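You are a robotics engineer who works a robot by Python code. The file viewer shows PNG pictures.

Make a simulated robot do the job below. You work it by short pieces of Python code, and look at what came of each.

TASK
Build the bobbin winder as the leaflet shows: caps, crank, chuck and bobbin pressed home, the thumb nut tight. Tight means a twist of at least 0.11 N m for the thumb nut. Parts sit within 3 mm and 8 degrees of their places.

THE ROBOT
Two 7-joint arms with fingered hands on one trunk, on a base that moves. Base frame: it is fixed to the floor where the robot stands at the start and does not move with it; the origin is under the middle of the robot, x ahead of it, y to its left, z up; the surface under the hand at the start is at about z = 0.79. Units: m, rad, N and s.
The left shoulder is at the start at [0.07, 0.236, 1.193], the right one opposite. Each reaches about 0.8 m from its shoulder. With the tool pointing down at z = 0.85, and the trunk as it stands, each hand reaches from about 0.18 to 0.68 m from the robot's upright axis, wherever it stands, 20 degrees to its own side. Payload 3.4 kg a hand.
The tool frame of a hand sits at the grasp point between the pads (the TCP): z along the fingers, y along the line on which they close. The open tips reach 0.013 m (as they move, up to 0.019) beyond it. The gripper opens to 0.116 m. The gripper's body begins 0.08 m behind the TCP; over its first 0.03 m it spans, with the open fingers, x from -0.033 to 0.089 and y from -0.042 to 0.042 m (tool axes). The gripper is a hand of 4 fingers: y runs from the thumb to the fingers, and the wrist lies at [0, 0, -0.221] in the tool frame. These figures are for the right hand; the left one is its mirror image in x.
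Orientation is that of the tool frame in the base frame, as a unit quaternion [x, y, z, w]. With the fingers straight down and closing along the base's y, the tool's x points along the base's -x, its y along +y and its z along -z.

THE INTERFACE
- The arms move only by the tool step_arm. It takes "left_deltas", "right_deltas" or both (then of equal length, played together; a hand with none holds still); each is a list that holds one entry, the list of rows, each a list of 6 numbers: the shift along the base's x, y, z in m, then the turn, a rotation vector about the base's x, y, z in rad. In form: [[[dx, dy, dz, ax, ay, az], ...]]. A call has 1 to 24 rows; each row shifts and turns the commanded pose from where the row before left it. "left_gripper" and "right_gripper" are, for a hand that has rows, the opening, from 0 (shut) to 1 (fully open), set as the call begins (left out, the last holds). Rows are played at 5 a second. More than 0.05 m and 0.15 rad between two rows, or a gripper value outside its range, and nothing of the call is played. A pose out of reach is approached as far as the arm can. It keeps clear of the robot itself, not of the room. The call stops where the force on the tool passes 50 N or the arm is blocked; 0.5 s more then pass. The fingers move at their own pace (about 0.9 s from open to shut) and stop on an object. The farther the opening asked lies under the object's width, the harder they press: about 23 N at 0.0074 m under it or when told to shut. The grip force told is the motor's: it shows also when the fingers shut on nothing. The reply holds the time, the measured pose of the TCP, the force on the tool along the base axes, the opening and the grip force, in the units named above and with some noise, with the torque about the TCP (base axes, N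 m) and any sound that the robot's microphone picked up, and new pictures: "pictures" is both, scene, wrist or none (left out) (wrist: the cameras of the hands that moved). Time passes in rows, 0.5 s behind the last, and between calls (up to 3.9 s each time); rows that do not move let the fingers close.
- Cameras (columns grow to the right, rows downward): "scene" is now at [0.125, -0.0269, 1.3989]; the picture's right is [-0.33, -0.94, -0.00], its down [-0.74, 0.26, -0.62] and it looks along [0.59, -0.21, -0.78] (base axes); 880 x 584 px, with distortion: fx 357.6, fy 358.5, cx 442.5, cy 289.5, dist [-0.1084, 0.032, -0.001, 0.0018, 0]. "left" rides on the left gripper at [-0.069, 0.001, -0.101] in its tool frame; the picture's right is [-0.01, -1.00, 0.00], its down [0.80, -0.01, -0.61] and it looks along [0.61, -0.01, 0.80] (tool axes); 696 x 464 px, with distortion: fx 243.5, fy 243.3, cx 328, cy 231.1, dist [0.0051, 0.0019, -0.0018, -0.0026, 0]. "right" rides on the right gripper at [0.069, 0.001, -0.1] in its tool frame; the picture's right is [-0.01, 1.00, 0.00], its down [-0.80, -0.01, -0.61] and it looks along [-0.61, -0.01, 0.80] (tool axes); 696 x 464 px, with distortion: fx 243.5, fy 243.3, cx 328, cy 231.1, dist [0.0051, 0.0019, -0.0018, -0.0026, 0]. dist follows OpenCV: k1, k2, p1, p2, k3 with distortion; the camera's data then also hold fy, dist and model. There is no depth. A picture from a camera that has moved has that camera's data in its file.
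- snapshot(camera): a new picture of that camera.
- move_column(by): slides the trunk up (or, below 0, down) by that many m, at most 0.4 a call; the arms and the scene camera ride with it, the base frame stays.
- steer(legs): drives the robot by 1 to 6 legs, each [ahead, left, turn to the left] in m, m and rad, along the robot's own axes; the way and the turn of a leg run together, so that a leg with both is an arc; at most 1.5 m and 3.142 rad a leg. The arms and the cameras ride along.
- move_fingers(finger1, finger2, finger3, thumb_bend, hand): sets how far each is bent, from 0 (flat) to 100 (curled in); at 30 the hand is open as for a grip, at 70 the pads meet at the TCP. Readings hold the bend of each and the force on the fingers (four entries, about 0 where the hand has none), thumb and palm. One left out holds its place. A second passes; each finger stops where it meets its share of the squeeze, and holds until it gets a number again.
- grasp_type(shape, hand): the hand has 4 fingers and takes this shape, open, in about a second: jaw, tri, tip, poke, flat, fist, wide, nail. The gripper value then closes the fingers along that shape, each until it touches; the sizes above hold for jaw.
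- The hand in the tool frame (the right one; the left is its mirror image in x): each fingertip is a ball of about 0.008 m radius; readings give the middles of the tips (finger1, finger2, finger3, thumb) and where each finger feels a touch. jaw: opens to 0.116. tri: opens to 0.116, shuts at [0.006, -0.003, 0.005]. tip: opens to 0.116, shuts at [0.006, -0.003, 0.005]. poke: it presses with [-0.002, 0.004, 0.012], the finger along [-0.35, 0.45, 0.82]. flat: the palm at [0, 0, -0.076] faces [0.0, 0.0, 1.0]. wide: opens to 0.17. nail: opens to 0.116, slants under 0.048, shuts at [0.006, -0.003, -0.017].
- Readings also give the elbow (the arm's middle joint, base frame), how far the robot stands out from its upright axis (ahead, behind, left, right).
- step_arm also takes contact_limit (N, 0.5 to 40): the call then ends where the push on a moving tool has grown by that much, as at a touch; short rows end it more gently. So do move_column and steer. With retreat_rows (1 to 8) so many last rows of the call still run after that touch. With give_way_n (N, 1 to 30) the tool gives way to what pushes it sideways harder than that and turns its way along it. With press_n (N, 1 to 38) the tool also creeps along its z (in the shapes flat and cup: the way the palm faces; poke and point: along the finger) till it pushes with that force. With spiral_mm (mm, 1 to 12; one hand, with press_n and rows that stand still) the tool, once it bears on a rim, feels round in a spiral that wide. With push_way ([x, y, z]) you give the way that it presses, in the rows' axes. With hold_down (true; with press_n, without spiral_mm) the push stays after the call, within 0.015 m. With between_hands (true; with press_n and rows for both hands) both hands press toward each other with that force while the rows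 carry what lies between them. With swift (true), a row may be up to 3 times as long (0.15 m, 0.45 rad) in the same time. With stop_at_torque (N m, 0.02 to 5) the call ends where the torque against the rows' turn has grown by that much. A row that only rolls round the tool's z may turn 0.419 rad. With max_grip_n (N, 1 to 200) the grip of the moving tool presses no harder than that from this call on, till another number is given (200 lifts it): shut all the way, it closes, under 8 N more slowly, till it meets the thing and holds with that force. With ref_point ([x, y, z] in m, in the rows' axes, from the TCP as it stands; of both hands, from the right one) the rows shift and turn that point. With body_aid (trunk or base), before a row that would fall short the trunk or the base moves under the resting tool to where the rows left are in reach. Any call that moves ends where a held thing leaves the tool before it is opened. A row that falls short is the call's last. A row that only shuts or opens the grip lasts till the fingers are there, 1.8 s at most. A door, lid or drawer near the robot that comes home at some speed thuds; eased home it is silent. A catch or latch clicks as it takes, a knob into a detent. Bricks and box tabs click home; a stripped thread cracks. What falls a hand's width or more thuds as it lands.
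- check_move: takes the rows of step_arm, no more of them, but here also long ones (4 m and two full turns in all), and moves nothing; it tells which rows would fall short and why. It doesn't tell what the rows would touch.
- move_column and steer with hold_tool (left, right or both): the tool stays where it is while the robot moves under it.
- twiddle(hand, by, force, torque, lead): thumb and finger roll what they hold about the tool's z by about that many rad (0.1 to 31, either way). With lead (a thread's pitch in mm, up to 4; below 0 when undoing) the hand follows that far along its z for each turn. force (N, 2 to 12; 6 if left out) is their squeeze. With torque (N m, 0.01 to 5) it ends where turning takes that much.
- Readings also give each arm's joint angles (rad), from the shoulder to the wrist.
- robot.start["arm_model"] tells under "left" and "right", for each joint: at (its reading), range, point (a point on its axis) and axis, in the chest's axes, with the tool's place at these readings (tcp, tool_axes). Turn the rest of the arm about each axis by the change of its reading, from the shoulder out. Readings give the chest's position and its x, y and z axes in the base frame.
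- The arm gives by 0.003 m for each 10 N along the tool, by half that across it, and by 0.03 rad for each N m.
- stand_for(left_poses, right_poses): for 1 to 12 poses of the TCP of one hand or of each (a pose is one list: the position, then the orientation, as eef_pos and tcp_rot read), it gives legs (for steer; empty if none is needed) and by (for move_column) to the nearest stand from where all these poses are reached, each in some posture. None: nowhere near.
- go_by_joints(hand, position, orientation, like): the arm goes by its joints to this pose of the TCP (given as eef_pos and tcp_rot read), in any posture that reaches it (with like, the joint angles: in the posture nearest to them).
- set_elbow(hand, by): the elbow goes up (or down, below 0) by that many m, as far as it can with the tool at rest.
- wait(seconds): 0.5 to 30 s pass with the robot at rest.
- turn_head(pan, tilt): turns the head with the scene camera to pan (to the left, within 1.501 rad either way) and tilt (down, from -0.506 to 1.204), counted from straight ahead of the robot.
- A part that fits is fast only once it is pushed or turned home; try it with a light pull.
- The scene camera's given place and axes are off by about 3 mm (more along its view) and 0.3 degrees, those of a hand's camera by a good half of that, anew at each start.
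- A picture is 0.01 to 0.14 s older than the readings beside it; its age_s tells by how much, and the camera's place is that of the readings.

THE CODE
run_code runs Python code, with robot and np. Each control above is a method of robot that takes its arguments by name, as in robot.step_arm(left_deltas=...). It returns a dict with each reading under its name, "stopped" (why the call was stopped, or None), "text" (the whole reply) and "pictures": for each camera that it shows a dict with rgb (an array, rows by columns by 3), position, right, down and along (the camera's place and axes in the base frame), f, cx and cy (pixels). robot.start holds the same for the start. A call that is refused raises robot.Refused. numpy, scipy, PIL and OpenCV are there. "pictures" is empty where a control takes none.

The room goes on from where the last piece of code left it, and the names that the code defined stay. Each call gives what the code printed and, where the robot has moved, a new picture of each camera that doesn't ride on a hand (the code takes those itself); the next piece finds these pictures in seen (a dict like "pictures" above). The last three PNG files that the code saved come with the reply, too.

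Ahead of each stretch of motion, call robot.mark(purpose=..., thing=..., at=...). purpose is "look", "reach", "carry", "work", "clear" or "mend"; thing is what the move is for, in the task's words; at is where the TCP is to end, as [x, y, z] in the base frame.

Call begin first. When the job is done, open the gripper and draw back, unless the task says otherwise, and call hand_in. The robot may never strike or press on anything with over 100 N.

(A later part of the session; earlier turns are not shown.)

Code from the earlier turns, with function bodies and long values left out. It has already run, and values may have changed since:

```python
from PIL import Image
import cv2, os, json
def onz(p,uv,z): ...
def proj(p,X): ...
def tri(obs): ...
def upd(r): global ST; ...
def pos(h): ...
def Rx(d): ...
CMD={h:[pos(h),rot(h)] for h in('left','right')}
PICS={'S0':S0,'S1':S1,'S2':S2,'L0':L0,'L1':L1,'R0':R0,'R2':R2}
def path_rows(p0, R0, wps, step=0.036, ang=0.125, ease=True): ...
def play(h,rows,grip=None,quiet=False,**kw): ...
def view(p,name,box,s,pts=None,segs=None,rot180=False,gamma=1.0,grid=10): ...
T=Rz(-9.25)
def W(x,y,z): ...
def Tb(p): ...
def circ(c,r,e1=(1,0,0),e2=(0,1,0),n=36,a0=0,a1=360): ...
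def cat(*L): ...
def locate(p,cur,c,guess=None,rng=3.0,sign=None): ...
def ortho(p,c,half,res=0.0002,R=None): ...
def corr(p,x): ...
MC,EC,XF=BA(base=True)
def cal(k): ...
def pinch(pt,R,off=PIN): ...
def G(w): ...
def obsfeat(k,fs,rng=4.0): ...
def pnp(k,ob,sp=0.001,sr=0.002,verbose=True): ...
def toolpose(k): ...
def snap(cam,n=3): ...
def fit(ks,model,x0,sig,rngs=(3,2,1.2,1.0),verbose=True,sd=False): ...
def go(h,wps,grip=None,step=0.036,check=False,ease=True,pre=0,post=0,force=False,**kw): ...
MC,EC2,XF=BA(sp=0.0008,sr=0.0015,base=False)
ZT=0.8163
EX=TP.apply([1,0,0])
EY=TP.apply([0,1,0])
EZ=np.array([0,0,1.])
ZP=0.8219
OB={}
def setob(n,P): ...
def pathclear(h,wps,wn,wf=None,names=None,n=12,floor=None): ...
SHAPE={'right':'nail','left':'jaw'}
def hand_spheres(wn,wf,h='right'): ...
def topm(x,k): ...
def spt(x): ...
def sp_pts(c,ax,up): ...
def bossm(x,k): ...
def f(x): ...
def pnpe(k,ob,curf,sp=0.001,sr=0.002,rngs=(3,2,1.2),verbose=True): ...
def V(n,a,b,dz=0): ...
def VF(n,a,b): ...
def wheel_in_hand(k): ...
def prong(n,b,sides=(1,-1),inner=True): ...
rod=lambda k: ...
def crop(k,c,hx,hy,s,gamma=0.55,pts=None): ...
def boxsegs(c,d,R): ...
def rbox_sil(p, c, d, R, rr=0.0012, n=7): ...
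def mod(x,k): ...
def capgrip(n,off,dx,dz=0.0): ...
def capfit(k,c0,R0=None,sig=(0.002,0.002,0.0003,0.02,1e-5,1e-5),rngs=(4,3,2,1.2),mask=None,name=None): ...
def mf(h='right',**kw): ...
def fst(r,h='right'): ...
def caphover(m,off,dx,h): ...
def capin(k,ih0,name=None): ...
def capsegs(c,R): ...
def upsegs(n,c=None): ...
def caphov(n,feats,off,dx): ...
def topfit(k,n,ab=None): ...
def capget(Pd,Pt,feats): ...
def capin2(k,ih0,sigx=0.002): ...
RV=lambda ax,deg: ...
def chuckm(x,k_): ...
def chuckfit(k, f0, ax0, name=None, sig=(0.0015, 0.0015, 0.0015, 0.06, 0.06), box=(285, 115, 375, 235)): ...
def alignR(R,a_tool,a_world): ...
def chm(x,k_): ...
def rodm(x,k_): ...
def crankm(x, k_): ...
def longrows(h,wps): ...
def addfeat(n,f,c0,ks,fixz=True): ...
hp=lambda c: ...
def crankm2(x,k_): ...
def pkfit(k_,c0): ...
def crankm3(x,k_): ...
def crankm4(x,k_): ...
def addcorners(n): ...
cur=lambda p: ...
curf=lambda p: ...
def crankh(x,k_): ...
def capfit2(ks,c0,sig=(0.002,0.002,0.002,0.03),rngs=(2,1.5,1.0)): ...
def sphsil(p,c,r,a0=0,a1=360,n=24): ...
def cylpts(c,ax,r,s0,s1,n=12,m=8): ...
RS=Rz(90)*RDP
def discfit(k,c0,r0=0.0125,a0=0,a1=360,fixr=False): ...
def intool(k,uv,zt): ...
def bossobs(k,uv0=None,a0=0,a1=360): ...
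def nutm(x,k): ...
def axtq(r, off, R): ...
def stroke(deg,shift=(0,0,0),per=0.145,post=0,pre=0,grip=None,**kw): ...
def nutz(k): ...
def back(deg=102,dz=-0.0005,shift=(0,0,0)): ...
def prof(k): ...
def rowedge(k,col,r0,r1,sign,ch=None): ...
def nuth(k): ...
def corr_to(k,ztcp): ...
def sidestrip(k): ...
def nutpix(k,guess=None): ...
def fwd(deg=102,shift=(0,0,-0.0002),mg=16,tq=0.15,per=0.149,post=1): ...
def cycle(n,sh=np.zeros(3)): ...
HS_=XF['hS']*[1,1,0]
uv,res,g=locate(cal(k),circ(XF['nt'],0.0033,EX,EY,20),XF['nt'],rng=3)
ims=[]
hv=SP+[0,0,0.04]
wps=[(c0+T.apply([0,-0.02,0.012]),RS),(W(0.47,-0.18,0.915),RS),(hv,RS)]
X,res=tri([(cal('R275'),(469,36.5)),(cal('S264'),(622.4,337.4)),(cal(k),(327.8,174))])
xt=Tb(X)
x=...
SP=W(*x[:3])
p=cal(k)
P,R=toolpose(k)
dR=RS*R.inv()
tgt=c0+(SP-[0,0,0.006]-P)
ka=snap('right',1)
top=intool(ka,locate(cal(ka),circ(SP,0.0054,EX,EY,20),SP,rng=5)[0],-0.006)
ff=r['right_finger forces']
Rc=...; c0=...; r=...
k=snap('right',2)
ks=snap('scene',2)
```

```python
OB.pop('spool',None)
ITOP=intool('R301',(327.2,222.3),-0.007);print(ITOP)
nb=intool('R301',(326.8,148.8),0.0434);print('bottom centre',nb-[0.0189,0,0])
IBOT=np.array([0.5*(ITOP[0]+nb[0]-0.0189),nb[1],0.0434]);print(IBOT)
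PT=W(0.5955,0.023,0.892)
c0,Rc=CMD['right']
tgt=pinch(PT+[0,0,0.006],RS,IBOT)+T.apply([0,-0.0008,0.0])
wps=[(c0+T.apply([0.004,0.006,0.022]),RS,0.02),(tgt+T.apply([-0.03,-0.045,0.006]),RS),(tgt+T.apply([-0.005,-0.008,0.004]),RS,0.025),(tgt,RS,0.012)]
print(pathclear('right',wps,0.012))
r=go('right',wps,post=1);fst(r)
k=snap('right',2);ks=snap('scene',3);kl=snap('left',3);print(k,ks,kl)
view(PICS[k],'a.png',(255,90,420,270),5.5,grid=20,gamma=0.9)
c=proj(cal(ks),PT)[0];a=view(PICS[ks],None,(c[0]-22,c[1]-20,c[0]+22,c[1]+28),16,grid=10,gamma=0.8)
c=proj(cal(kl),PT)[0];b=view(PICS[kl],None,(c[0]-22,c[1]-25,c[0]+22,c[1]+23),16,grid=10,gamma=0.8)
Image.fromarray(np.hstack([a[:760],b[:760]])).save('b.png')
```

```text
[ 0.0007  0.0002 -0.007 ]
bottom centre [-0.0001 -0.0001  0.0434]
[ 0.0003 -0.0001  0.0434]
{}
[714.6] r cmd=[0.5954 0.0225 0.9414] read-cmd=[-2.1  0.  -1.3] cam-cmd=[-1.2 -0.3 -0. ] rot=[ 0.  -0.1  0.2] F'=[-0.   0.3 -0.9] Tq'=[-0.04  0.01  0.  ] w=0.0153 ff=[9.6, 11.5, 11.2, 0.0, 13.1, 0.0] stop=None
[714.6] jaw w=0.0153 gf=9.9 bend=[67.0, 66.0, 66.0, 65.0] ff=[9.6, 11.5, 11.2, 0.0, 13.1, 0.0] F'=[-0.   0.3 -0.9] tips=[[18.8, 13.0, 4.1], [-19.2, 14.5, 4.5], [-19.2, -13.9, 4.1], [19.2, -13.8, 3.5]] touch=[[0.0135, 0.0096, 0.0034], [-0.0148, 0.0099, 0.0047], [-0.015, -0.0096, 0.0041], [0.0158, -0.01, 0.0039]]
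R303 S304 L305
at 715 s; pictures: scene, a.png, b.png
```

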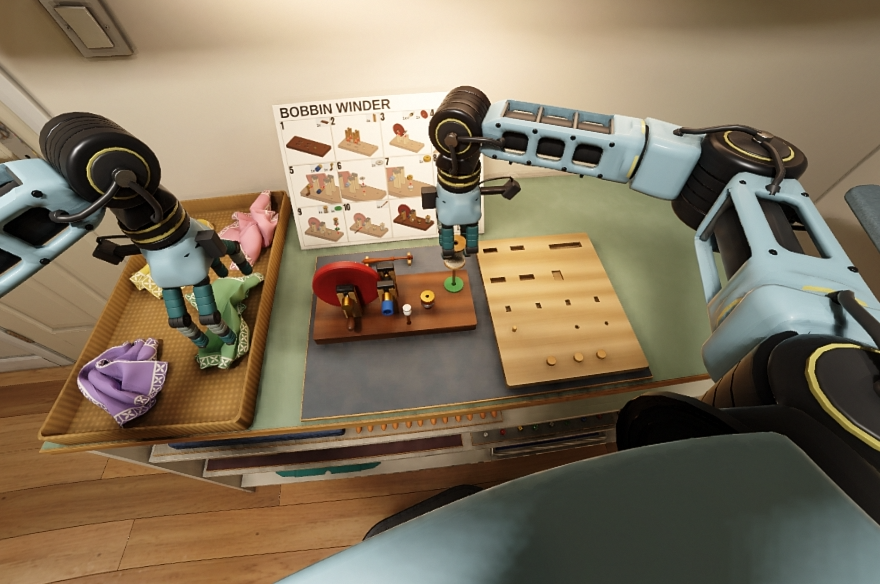

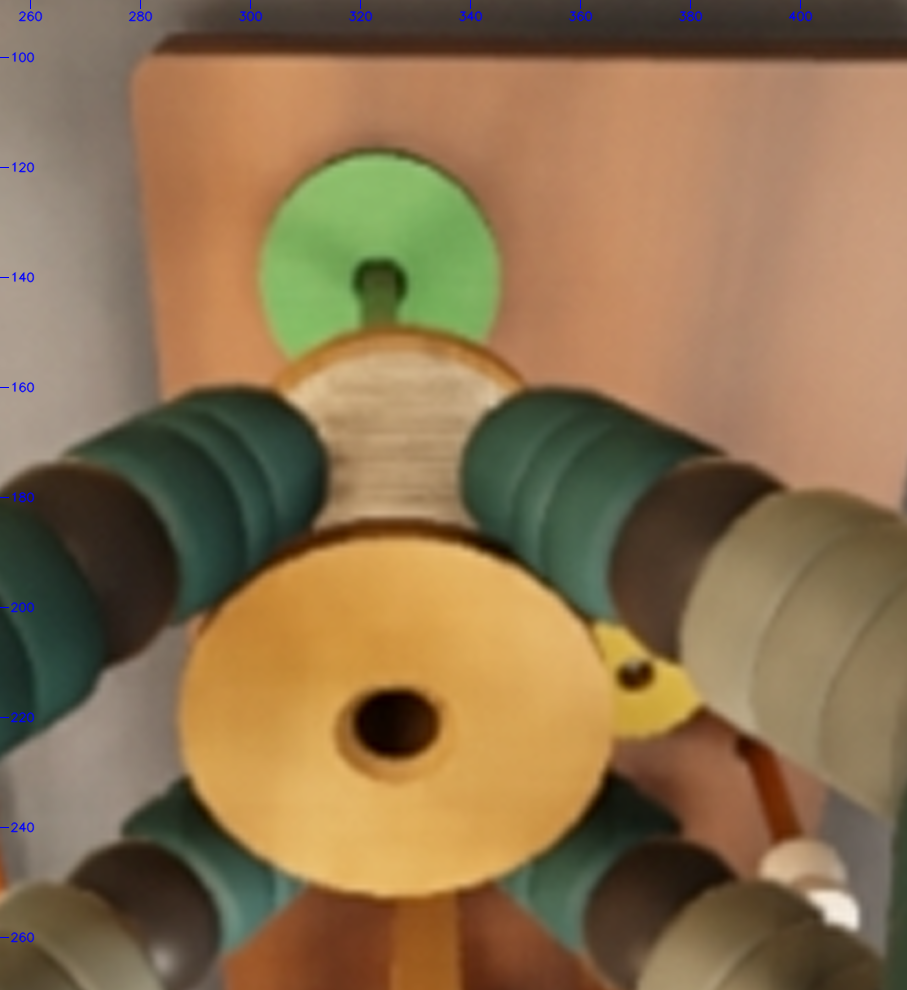

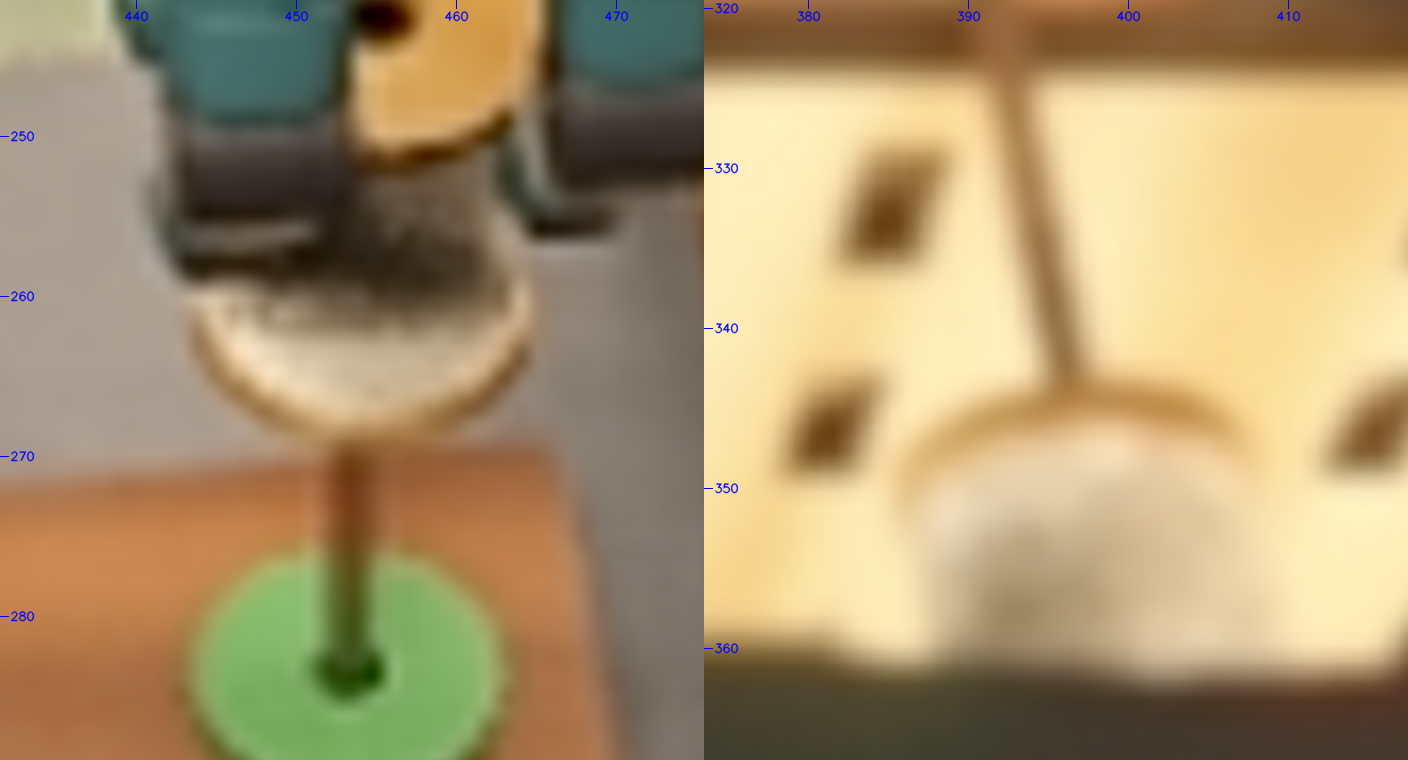

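```python
pnp(k,{'nt':np.array([369.8,212.3]),'fe':np.array([323.6,141.0])},sp=0.0015,sr=0.002);P,R=toolpose(k);print(Tb(P+R.apply(IBOT)))
c0,Rc=CMD['right']
a=c0+T.apply([0.0012,0.0005,-0.003])
r=go('right',[(a,Rc,0.003),(a+[0,0,-0.012],Rc,0.002)],ease=False,contact_limit=2.5);print(r['stopped'])
if not r['stopped']:
    c0,Rc=CMD['right']
    r=go('right',[(c0+T.apply([0.0018,0.0002,-0.05]),Rc,0.005),(c0+T.apply([0.0018,0.0002,-0.063]),Rc,0.003)],ease=False,contact_limit=3);print(r['stopped'])
fst(r)
k=snap('right',2);ks=snap('scene',3);print(k,ks,Tb(pos('right')))
view(PICS[k],'a.png',(255,110,420,290),5.5,grid=20,gamma=0.9)
c=proj(cal(ks),PT)[0];view(PICS[ks],'b.png',(c[0]-32,c[1]-20,c[0]+32,c[1]+44),12,grid=10,gamma=0.8)
```

```text
R303 pnp shift T-frame mm [-0.59  1.58 -0.01] deg [ 0.04 -0.01  0.04] {'nt': [0.2, -0.2], 'fe': [-0.2, 0.3]}
[0.5937 0.0236 0.898 ]
[717.1] r cmd=[0.5966 0.023  0.9264] read-cmd=[ 1.1  2.6 -1.2] cam-cmd=[ 1.6  1.3 -1. ] rot=[ 0.  -0.2  0.3] F'=[-0.5  0.6  0.3] Tq'=[ 0.01 -0.02  0.  ] w=0.0153 ff=[9.5, 11.5, 11.2, 0.0, 12.9, 0.0] stop=None
None
[721.0] r cmd=[0.5984 0.0232 0.8634] read-cmd=[-1.1  1.9  6.3] cam-cmd=[0.5 1.6 6.8] rot=[ 0.1 -0.2  0.3] F'=[-0.2 -0.5 -0.4] Tq'=[-0.03  0.01  0.  ] w=0.0153 ff=[9.7, 11.5, 11.0, 0.1, 12.7, 0.0] stop=stopped in row 16 (right hand): the force on the tool changed by as mu
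stopped in row 16 (right hand): the force on the tool changed by as much as was asked; the commanded pose now lies on the row's line, as far along as the tool got
[721.0] jaw w=0.0153 gf=10.0 bend=[67.0, 66.0, 66.0, 65.0] ff=[9.7, 11.5, 11.0, 0.1, 12.7, 0.0] F'=[-0.2 -0.5 -0.4] tips=[[18.8, 13.0, 4.1], [-19.2, 14.5, 4.5], [-19.2, -13.9, 4.1], [19.2, -13.8, 3.5]] touch=[[0.0148, 0.0101, 0.004], [-0.015, 0.01, 0.0044], [-0.0151, -0.0094, 0.0045], [0.0154, -0.0097, 0.0045]]
R306 S307 [0.5972 0.0251 0.8697]
at 721 s; pictures: scene, a.png, b.png
```

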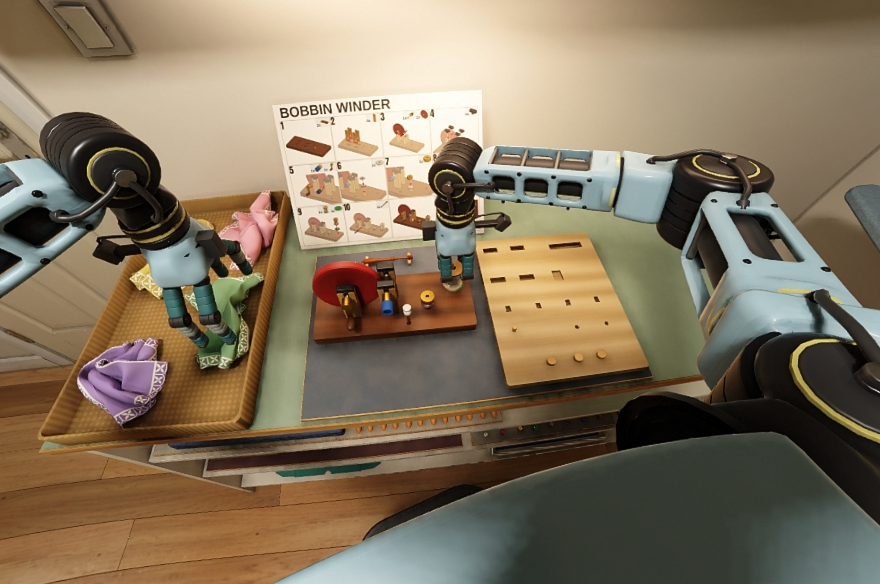

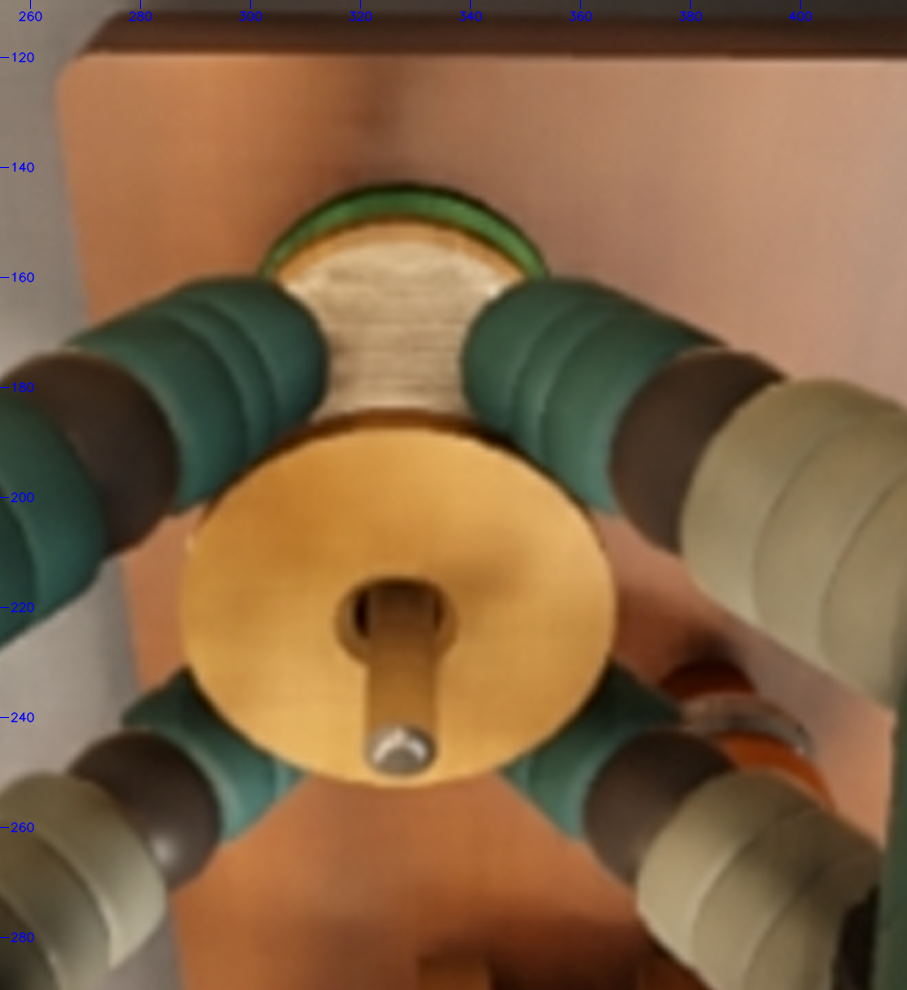

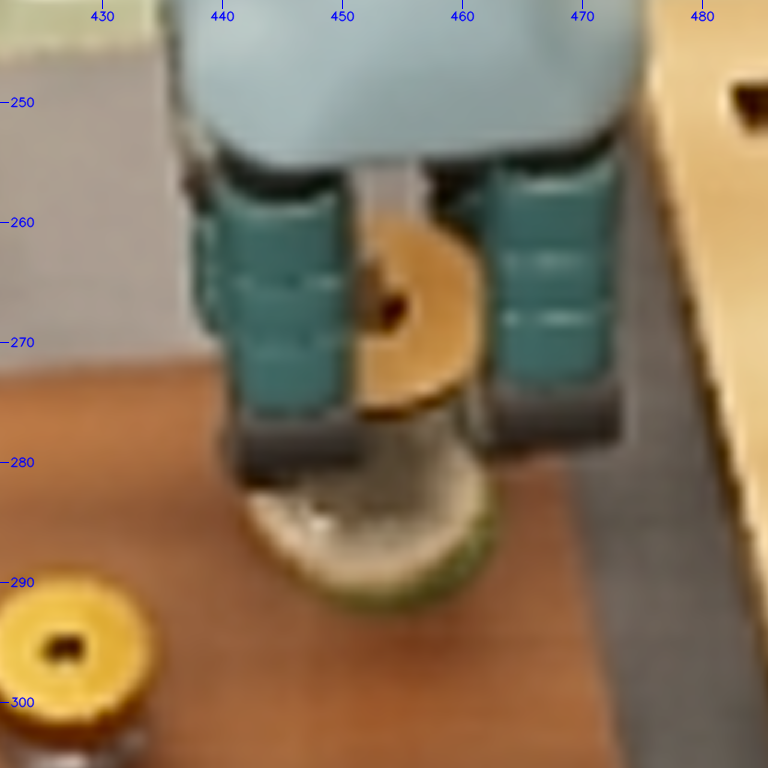

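```python
import inspect
kS=snap('scene',4);kL=snap('left',4);kR=snap('right',4)
print(kS,kL,kR)
for k in (kS,kL,kR):
    Image.fromarray(PICS[k]['rgb'].astype(np.uint8)).save(k+'.png')
print(Tb(pos('right')),Tb(pos('left')))
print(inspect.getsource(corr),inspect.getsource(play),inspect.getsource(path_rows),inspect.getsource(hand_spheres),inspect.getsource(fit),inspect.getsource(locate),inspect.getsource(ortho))
```

```text
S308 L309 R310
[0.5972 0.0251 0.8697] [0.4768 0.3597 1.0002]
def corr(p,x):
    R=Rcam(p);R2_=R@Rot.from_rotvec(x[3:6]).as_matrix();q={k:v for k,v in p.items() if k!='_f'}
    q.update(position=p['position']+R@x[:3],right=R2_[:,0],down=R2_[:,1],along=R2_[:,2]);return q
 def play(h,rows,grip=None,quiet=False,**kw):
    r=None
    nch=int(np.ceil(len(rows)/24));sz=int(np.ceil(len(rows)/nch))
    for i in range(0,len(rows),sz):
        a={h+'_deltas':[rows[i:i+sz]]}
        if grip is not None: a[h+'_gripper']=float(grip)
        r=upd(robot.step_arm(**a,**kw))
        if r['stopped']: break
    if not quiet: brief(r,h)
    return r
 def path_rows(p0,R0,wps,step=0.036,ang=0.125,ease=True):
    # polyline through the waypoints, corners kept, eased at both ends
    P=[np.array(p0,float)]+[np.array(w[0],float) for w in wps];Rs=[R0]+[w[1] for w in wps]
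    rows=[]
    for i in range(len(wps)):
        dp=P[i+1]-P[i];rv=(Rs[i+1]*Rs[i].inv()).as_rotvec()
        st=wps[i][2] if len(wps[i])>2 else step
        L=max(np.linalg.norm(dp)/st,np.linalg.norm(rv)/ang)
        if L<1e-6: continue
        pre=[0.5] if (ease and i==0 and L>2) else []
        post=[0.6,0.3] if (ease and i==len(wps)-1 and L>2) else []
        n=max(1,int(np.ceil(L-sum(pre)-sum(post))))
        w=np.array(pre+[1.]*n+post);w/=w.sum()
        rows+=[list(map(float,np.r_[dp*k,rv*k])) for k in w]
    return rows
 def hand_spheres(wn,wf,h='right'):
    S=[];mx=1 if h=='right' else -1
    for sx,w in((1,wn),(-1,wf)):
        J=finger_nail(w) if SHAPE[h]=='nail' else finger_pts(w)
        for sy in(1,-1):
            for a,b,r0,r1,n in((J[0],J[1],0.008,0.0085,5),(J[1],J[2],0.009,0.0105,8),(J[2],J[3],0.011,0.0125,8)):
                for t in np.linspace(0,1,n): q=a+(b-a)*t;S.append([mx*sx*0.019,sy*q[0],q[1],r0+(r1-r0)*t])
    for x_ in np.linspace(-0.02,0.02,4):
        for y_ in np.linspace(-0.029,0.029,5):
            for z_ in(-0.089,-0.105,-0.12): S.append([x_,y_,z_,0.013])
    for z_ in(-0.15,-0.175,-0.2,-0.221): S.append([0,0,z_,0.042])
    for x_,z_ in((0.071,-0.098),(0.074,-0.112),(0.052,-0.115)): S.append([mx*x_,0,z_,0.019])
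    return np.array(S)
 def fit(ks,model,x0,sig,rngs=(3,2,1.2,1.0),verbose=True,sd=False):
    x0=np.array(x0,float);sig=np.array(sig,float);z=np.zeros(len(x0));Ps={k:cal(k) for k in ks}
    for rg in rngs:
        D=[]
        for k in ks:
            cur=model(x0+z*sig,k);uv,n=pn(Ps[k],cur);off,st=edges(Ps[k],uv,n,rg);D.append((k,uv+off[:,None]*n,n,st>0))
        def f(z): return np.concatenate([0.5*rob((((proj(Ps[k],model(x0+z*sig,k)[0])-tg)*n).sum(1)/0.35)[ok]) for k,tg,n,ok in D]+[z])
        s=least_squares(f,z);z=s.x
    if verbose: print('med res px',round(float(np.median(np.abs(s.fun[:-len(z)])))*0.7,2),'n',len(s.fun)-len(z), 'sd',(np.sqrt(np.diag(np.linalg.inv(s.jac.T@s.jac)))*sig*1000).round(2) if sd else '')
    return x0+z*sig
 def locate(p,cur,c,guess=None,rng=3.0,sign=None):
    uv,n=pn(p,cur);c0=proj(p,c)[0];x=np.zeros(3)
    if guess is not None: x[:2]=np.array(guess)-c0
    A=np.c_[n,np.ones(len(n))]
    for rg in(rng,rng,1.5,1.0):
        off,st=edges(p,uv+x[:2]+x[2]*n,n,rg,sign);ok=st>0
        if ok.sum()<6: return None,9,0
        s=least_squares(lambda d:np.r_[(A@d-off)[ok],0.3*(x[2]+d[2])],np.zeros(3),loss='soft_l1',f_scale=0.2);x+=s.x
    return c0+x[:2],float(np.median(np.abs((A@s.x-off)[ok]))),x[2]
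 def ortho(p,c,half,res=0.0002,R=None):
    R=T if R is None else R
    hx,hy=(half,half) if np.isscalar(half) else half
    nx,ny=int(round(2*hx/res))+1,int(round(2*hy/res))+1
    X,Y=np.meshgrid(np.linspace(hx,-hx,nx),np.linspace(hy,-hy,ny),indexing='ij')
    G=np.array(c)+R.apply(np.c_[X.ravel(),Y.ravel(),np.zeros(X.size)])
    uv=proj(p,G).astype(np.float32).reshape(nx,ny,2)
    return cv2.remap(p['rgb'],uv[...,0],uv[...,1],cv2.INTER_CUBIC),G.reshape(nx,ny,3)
at 721 s; pictures: S308.png, L309.png, R310.png
```

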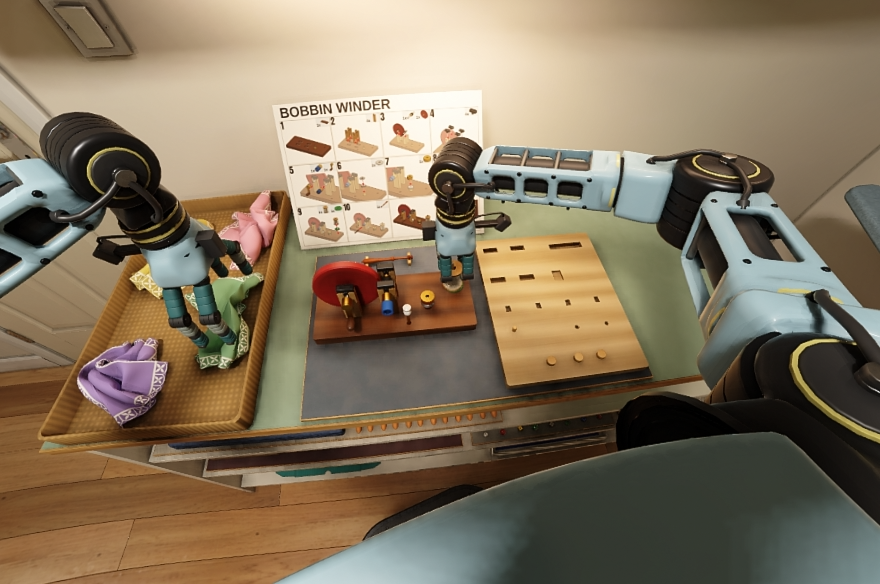

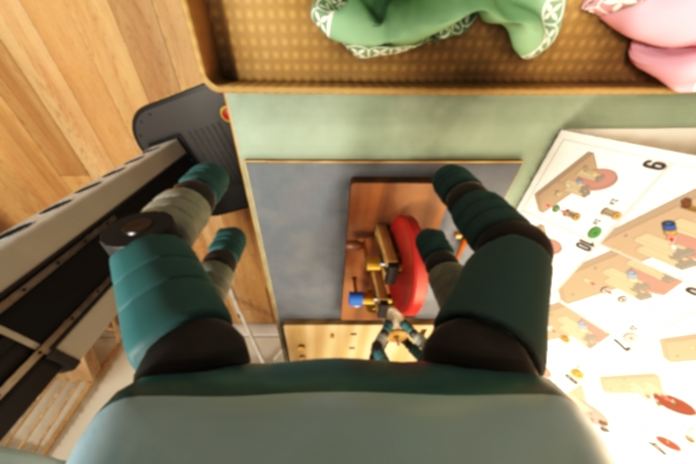

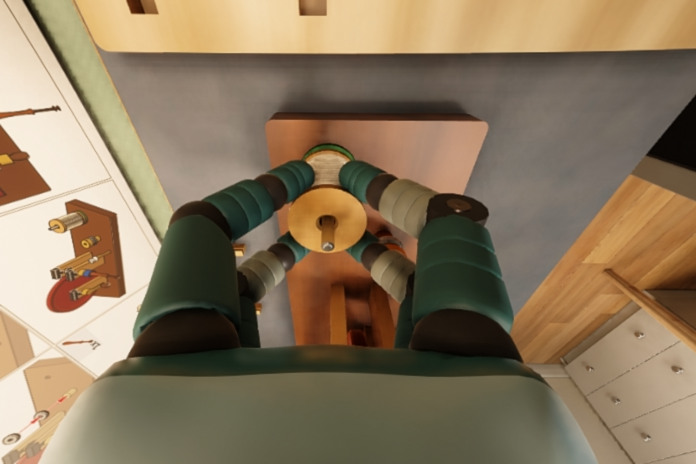

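```python
a=view(cal('S308'),None,(340,235,440,295),9,gamma=0.8)
b=view(cal('R310'),'b.png',(0,90,180,380),4,gamma=1.0,grid=20)
Image.fromarray(a).save('a.png')
view(cal('S308'),'c.png',(330,190,450,250),9)
```

```text
at 721 s; pictures: b.png, a.png, c.png
```

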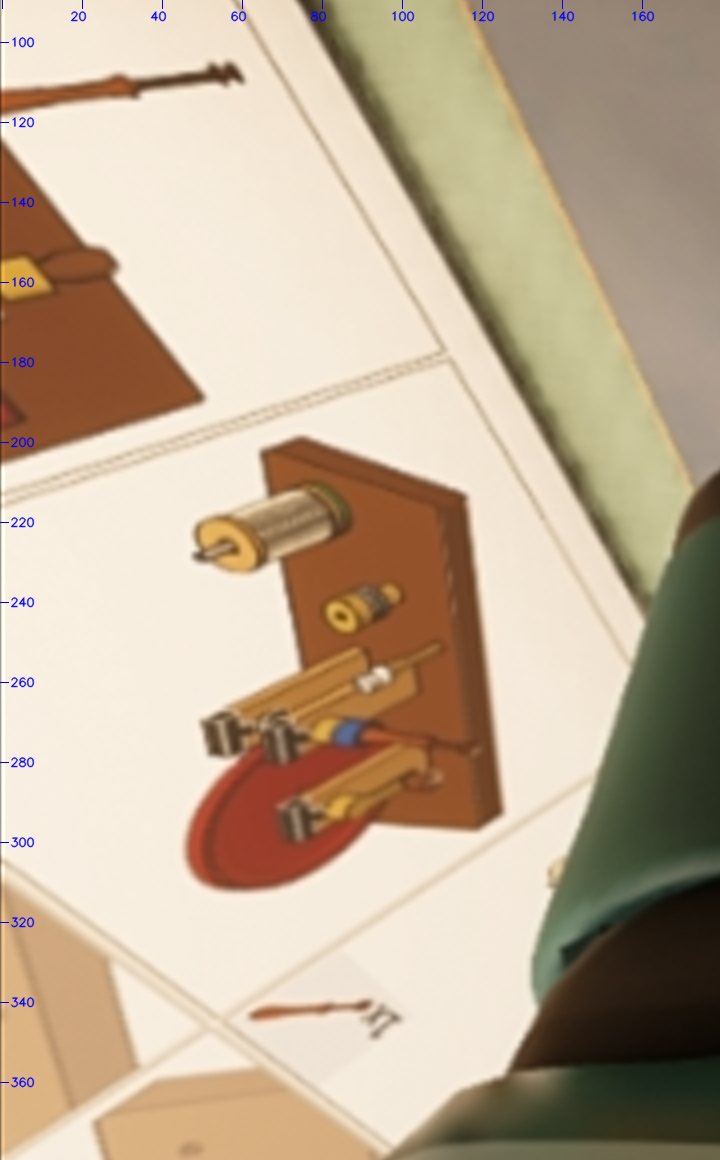

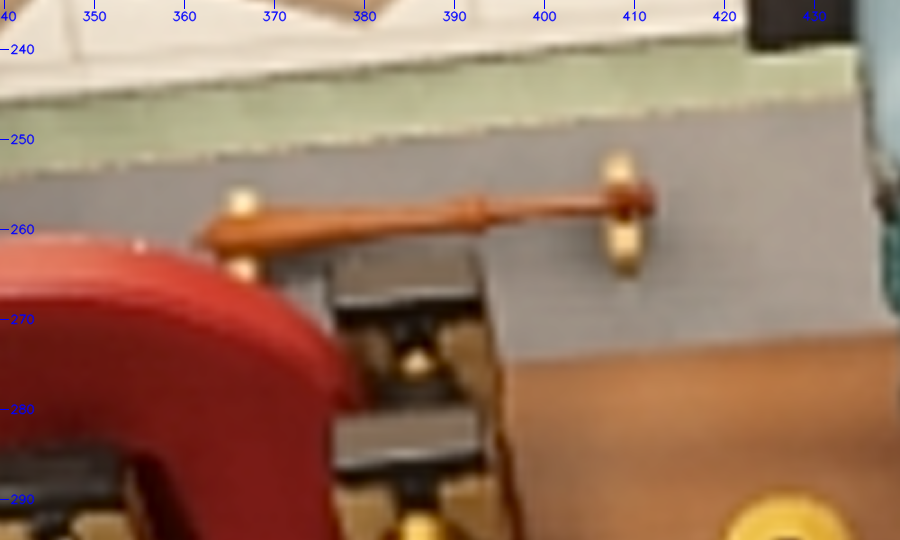

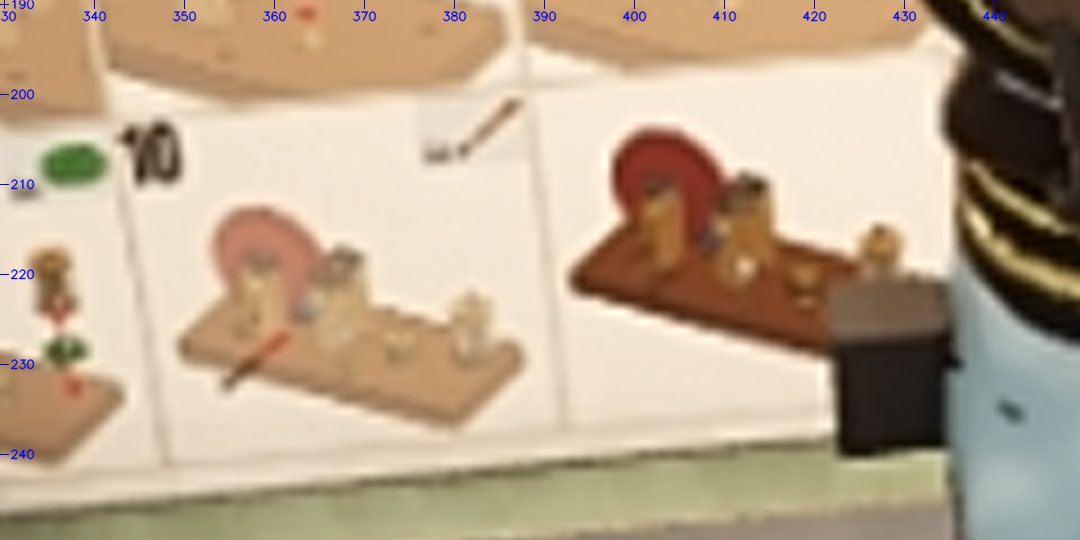

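```python
ims=[]
for k in ['R233','L193','L209','L180','R143','R121']:
    p=cal(k);c=proj(p,[W(0.70,0.10,0.82),W(0.70,0.205,0.82)])
    m=c.mean(0);print(k,Tb(p['position']).round(3),c.round(0).tolist(),k in EC)
    hw=max(np.abs(c[0]-c[1]).max()*0.75,35)
    a=view(p,None,(m[0]-hw,m[1]-hw,m[0]+hw,m[1]+hw),300/hw/1.0,grid=20)
    ims.append(cv2.resize(a,(600,600)))
Image.fromarray(np.vstack([np.hstack(ims[:3]),np.hstack(ims[3:])])).save('a.png')
```

```text
R233 [0.612 0.014 0.971] [[72.0, 39.0], [32.0, 181.0]] True
L193 [0.567 0.268 1.086] [[431.0, 208.0], [458.0, 121.0]] True
L209 [0.557 0.267 1.025] [[458.0, 238.0], [501.0, 139.0]] False
L180 [0.702 0.219 1.002] [[511.0, 85.0], [348.0, 81.0]] False
R143 [0.54  0.146 1.032] [[288.0, 228.0], [384.0, 228.0]] True
R121 [ 0.449 -0.133  0.953] [[549.0, 346.0], [651.0, 346.0]] True
at 721 s; pictures: a.png
```

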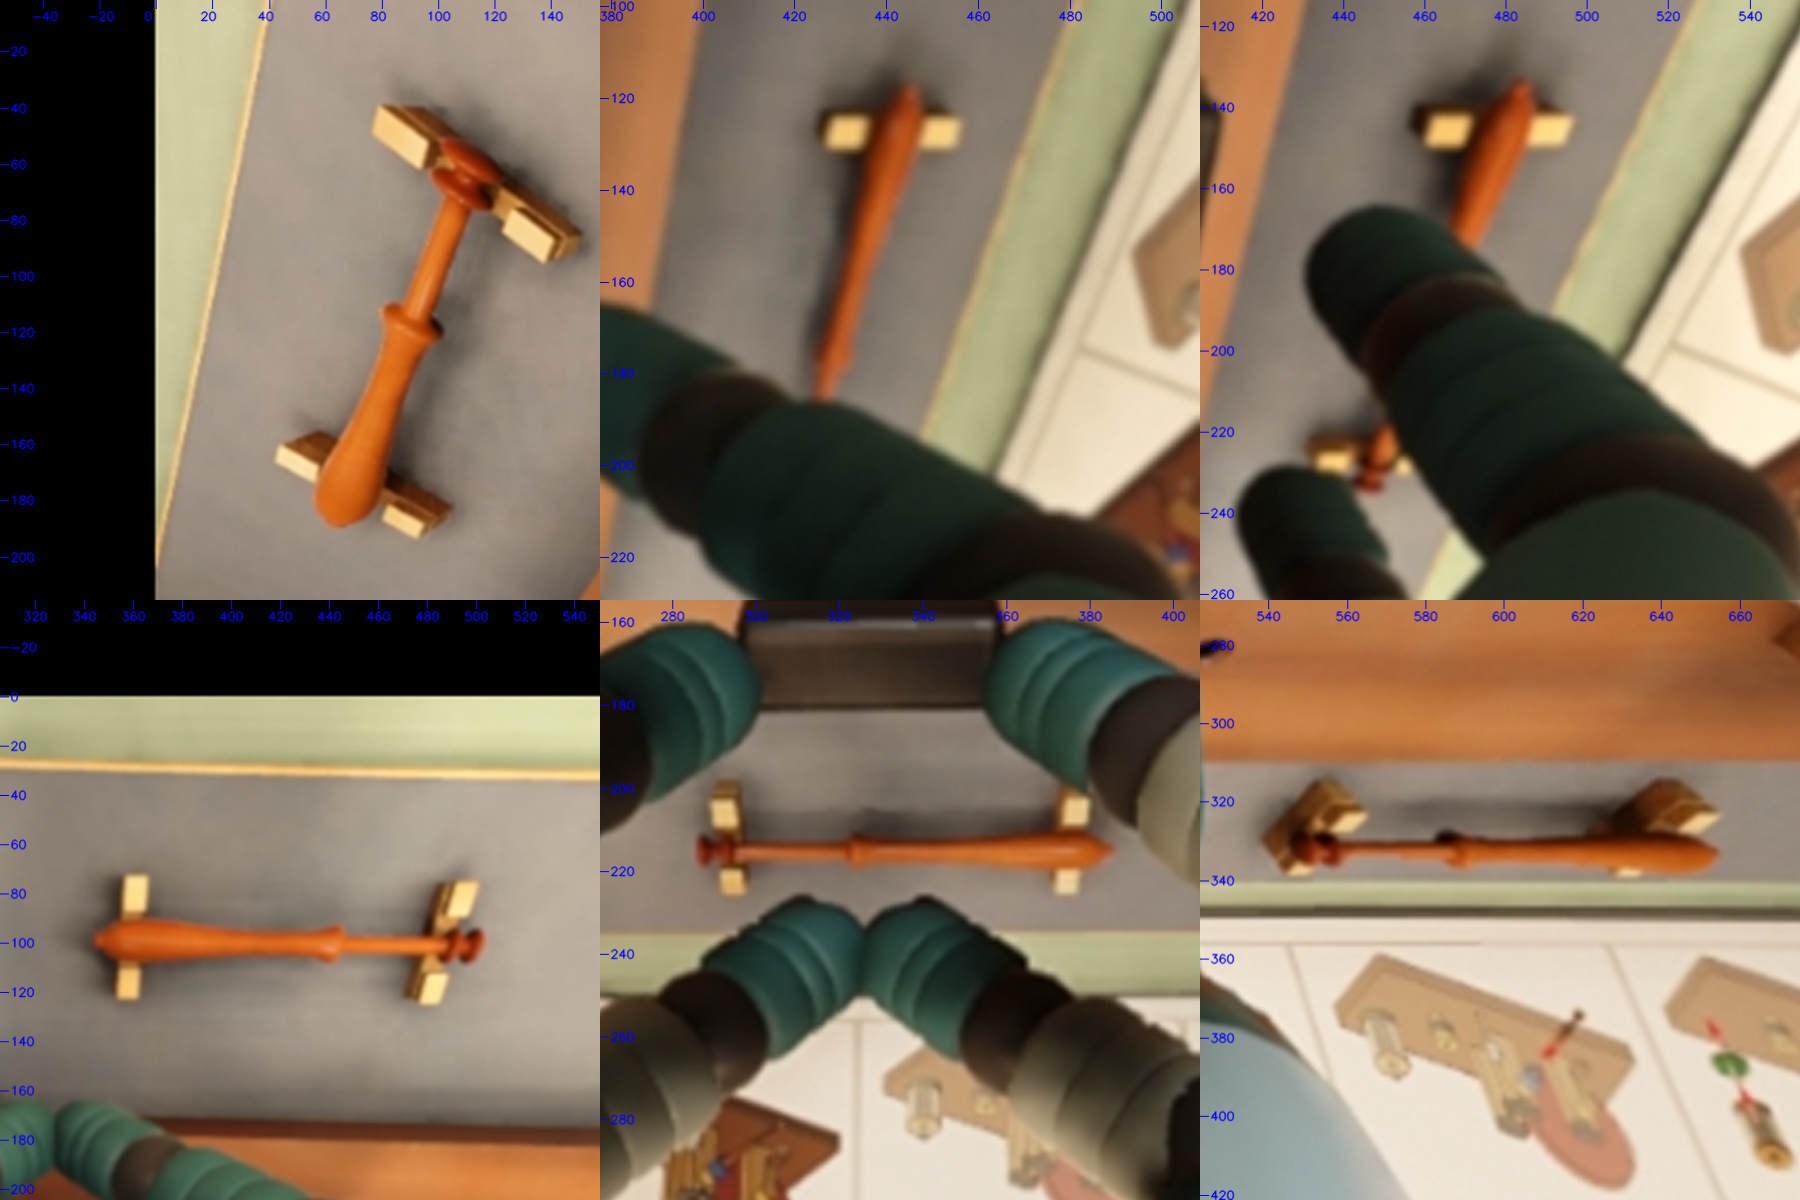

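```python
ob={'tip':[('L180',(344.5,99.5)),('R143',(386,215)),('R121',(654.5,333.5)),('L193',(445.8,117)),('S308',(361,261))],
'collar':[('L180',(440,100.5)),('R143',(324.5,215.3)),('R121',(587,332.5)),('R233',(91,116)),('S308',(392.5,258.3))],
'knob':[('L180',(498.5,100.5)),('R143',(288,215.2)),('R121',(549,332.5)),('R233',(111.5,58)),('S308',(411.3,256.7))]}
for n,o in ob.items():
    X,res=tri([(cal(k),uv) for k,uv in o]);print(n,Tb(X).round(4),res)
view(cal('L180'),'a.png',(330,60,520,135),8)
view(cal('R233'),'b.png',(30,30,160,200),7)
view(cal('R121'),'c.png',(530,305,670,350),10)
```

```text
tip [0.689  0.207  0.8122] [array([-1.7,  0.7]), array([-0.2,  0.6]), array([-0.6,  0. ]), array([-0.8, -0. ]), array([ 0.3, -0.2])]
collar [0.6895 0.1401 0.8108] [array([-1.2,  0.9]), array([-0.2, -0. ]), array([-0.1, -0.4]), array([-2.1, -0.5]), array([ 0.3, -0.1])]
knob [0.6897 0.1001 0.811 ] [array([-2.5,  1.8]), array([-0.3,  0.2]), array([-0.4, -0.4]), array([-1.8, -0.8]), array([ 0.3, -0.3])]
at 721 s; pictures: a.png, b.png, c.png
```

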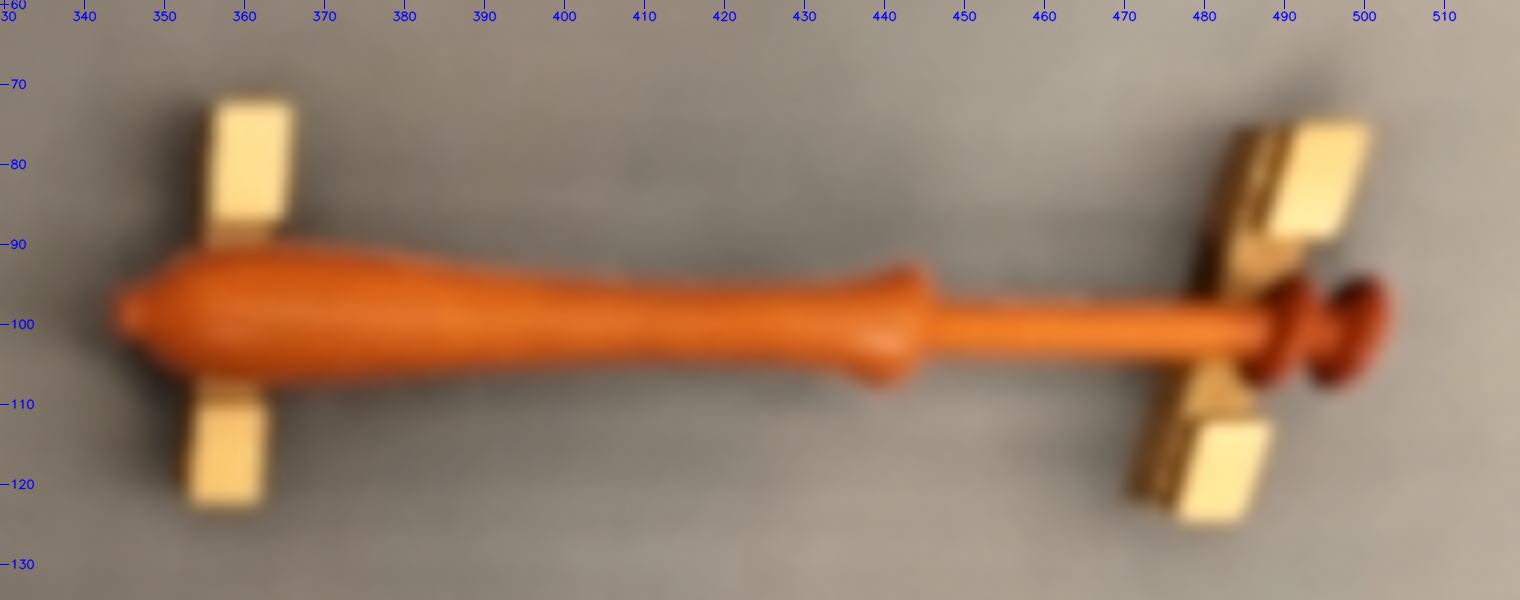

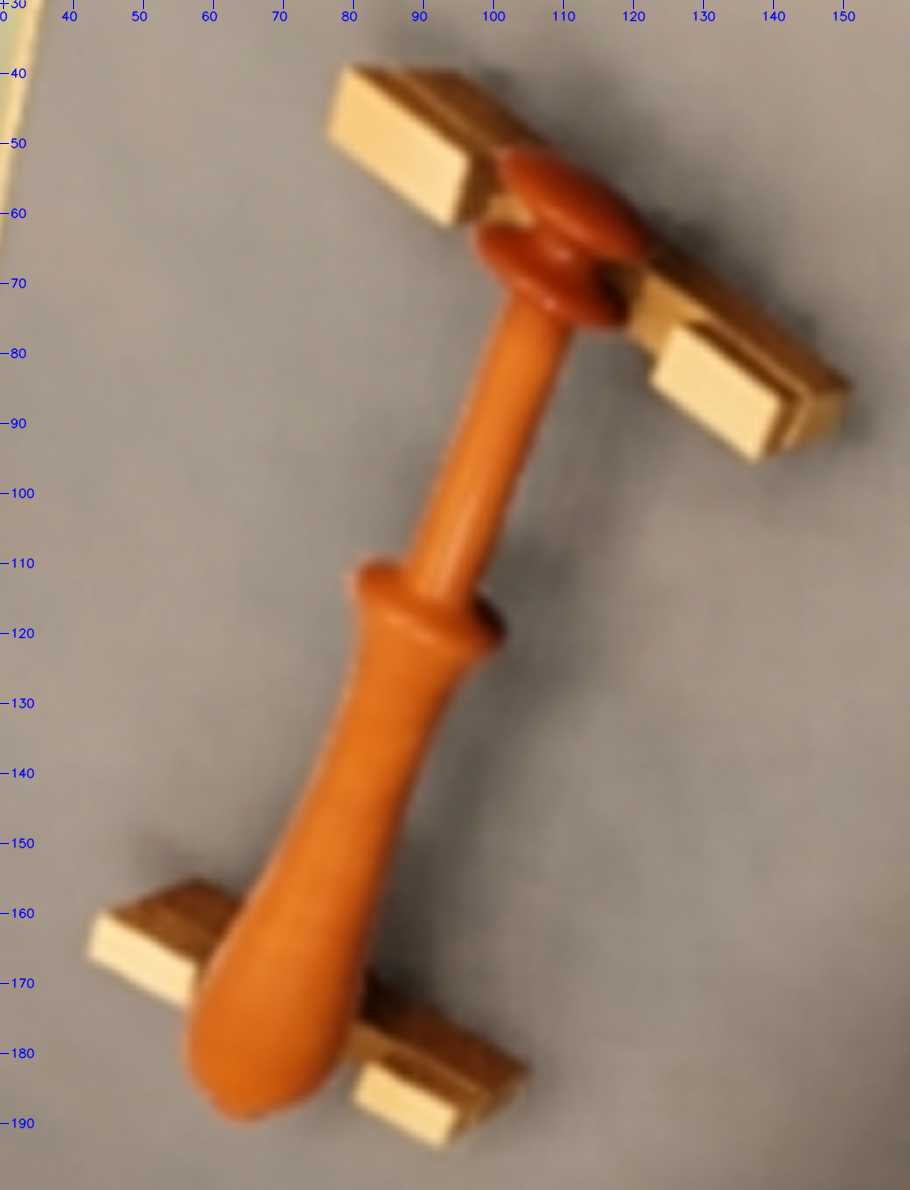

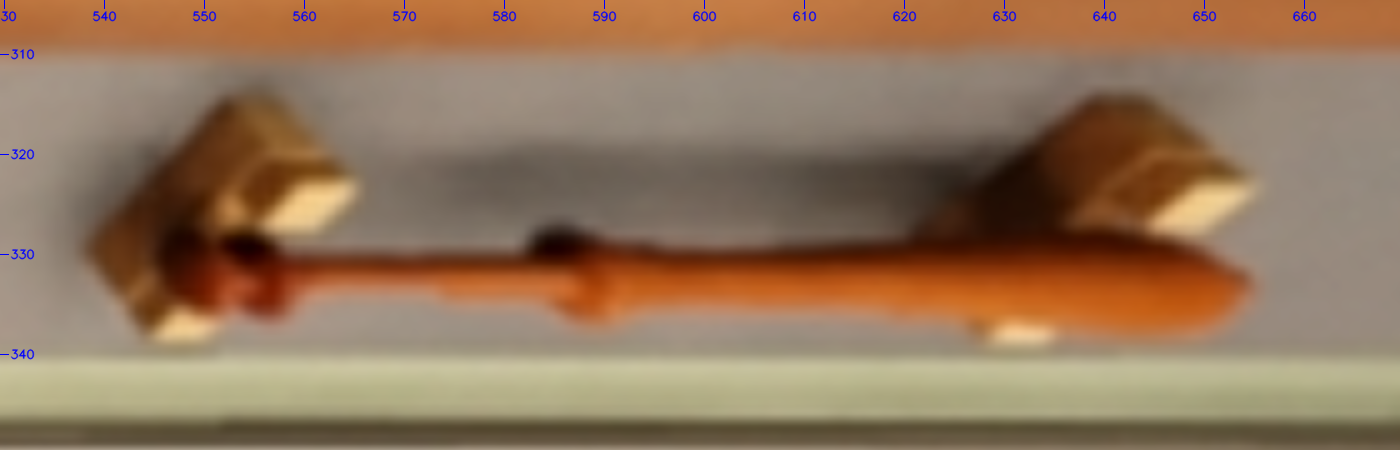

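```python
def prof(k,xc=0.6895,z=0.811):
    p=cal(k);im,Gd=ortho(p,W(xc,0.153,z),(0.022,0.062),0.0001)
    return im,Gd
ims=[]
for k in ['L180','R143','R233']:
    im,Gd=prof(k);im=im.astype(np.uint8).copy()
    for y in np.arange(0.10,0.215,0.01):
        c=int(round((0.153+0.062-y)/0.0001));cv2.line(im,(c,0),(c,15),(0,0,255),1);cv2.putText(im,f'{y*1000:.0f}',(c-12,28),0,0.45,(0,0,255),1)
    for x in np.arange(0.67,0.711,0.005):
        c=int(round((0.6895+0.022-x)/0.0001));cv2.line(im,(0,c),(15,c),(0,0,255),1);cv2.putText(im,f'{x*1000:.0f}',(18,c+4),0,0.45,(0,0,255),1)
    ims.append(im)
Image.fromarray(np.vstack(ims)).save('a.png')
for n,o in {'cr1near':[('L180',(484,118)),('R233',(131.5,85.5)),('R121',(560,325)),('R143',(292.3,205.5))],'cr1far':[('L180',(494.5,82)),('R233',(87,50.5)),('R143',(294.5,222.5))],
 'cr2near':[('L180',(358,116)),('R233',(87.5,187.5)),('R121',(650,325)),('R143',(376.5,205))]}.items():
    X,res=tri([(cal(k),uv) for k,uv in o]);print(n,Tb(X).round(4),res)
```

```text
cr1near [0.6782 0.1057 0.8101] [array([-2.6,  2.1]), array([-1. , -1.5]), array([-0.4,  0.3]), array([-0.4,  0.6])]
cr1far [0.7005 0.1059 0.8095] [array([-2.1,  1.7]), array([-2.2, -2.1]), array([-0.4,  0.2])]
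cr2near [0.6778 0.196  0.8096] [array([-1.,  2.]), array([-0.5, -0.7]), array([-1.1,  0. ]), array([0. , 0.5])]
at 721 s; pictures: a.png
```

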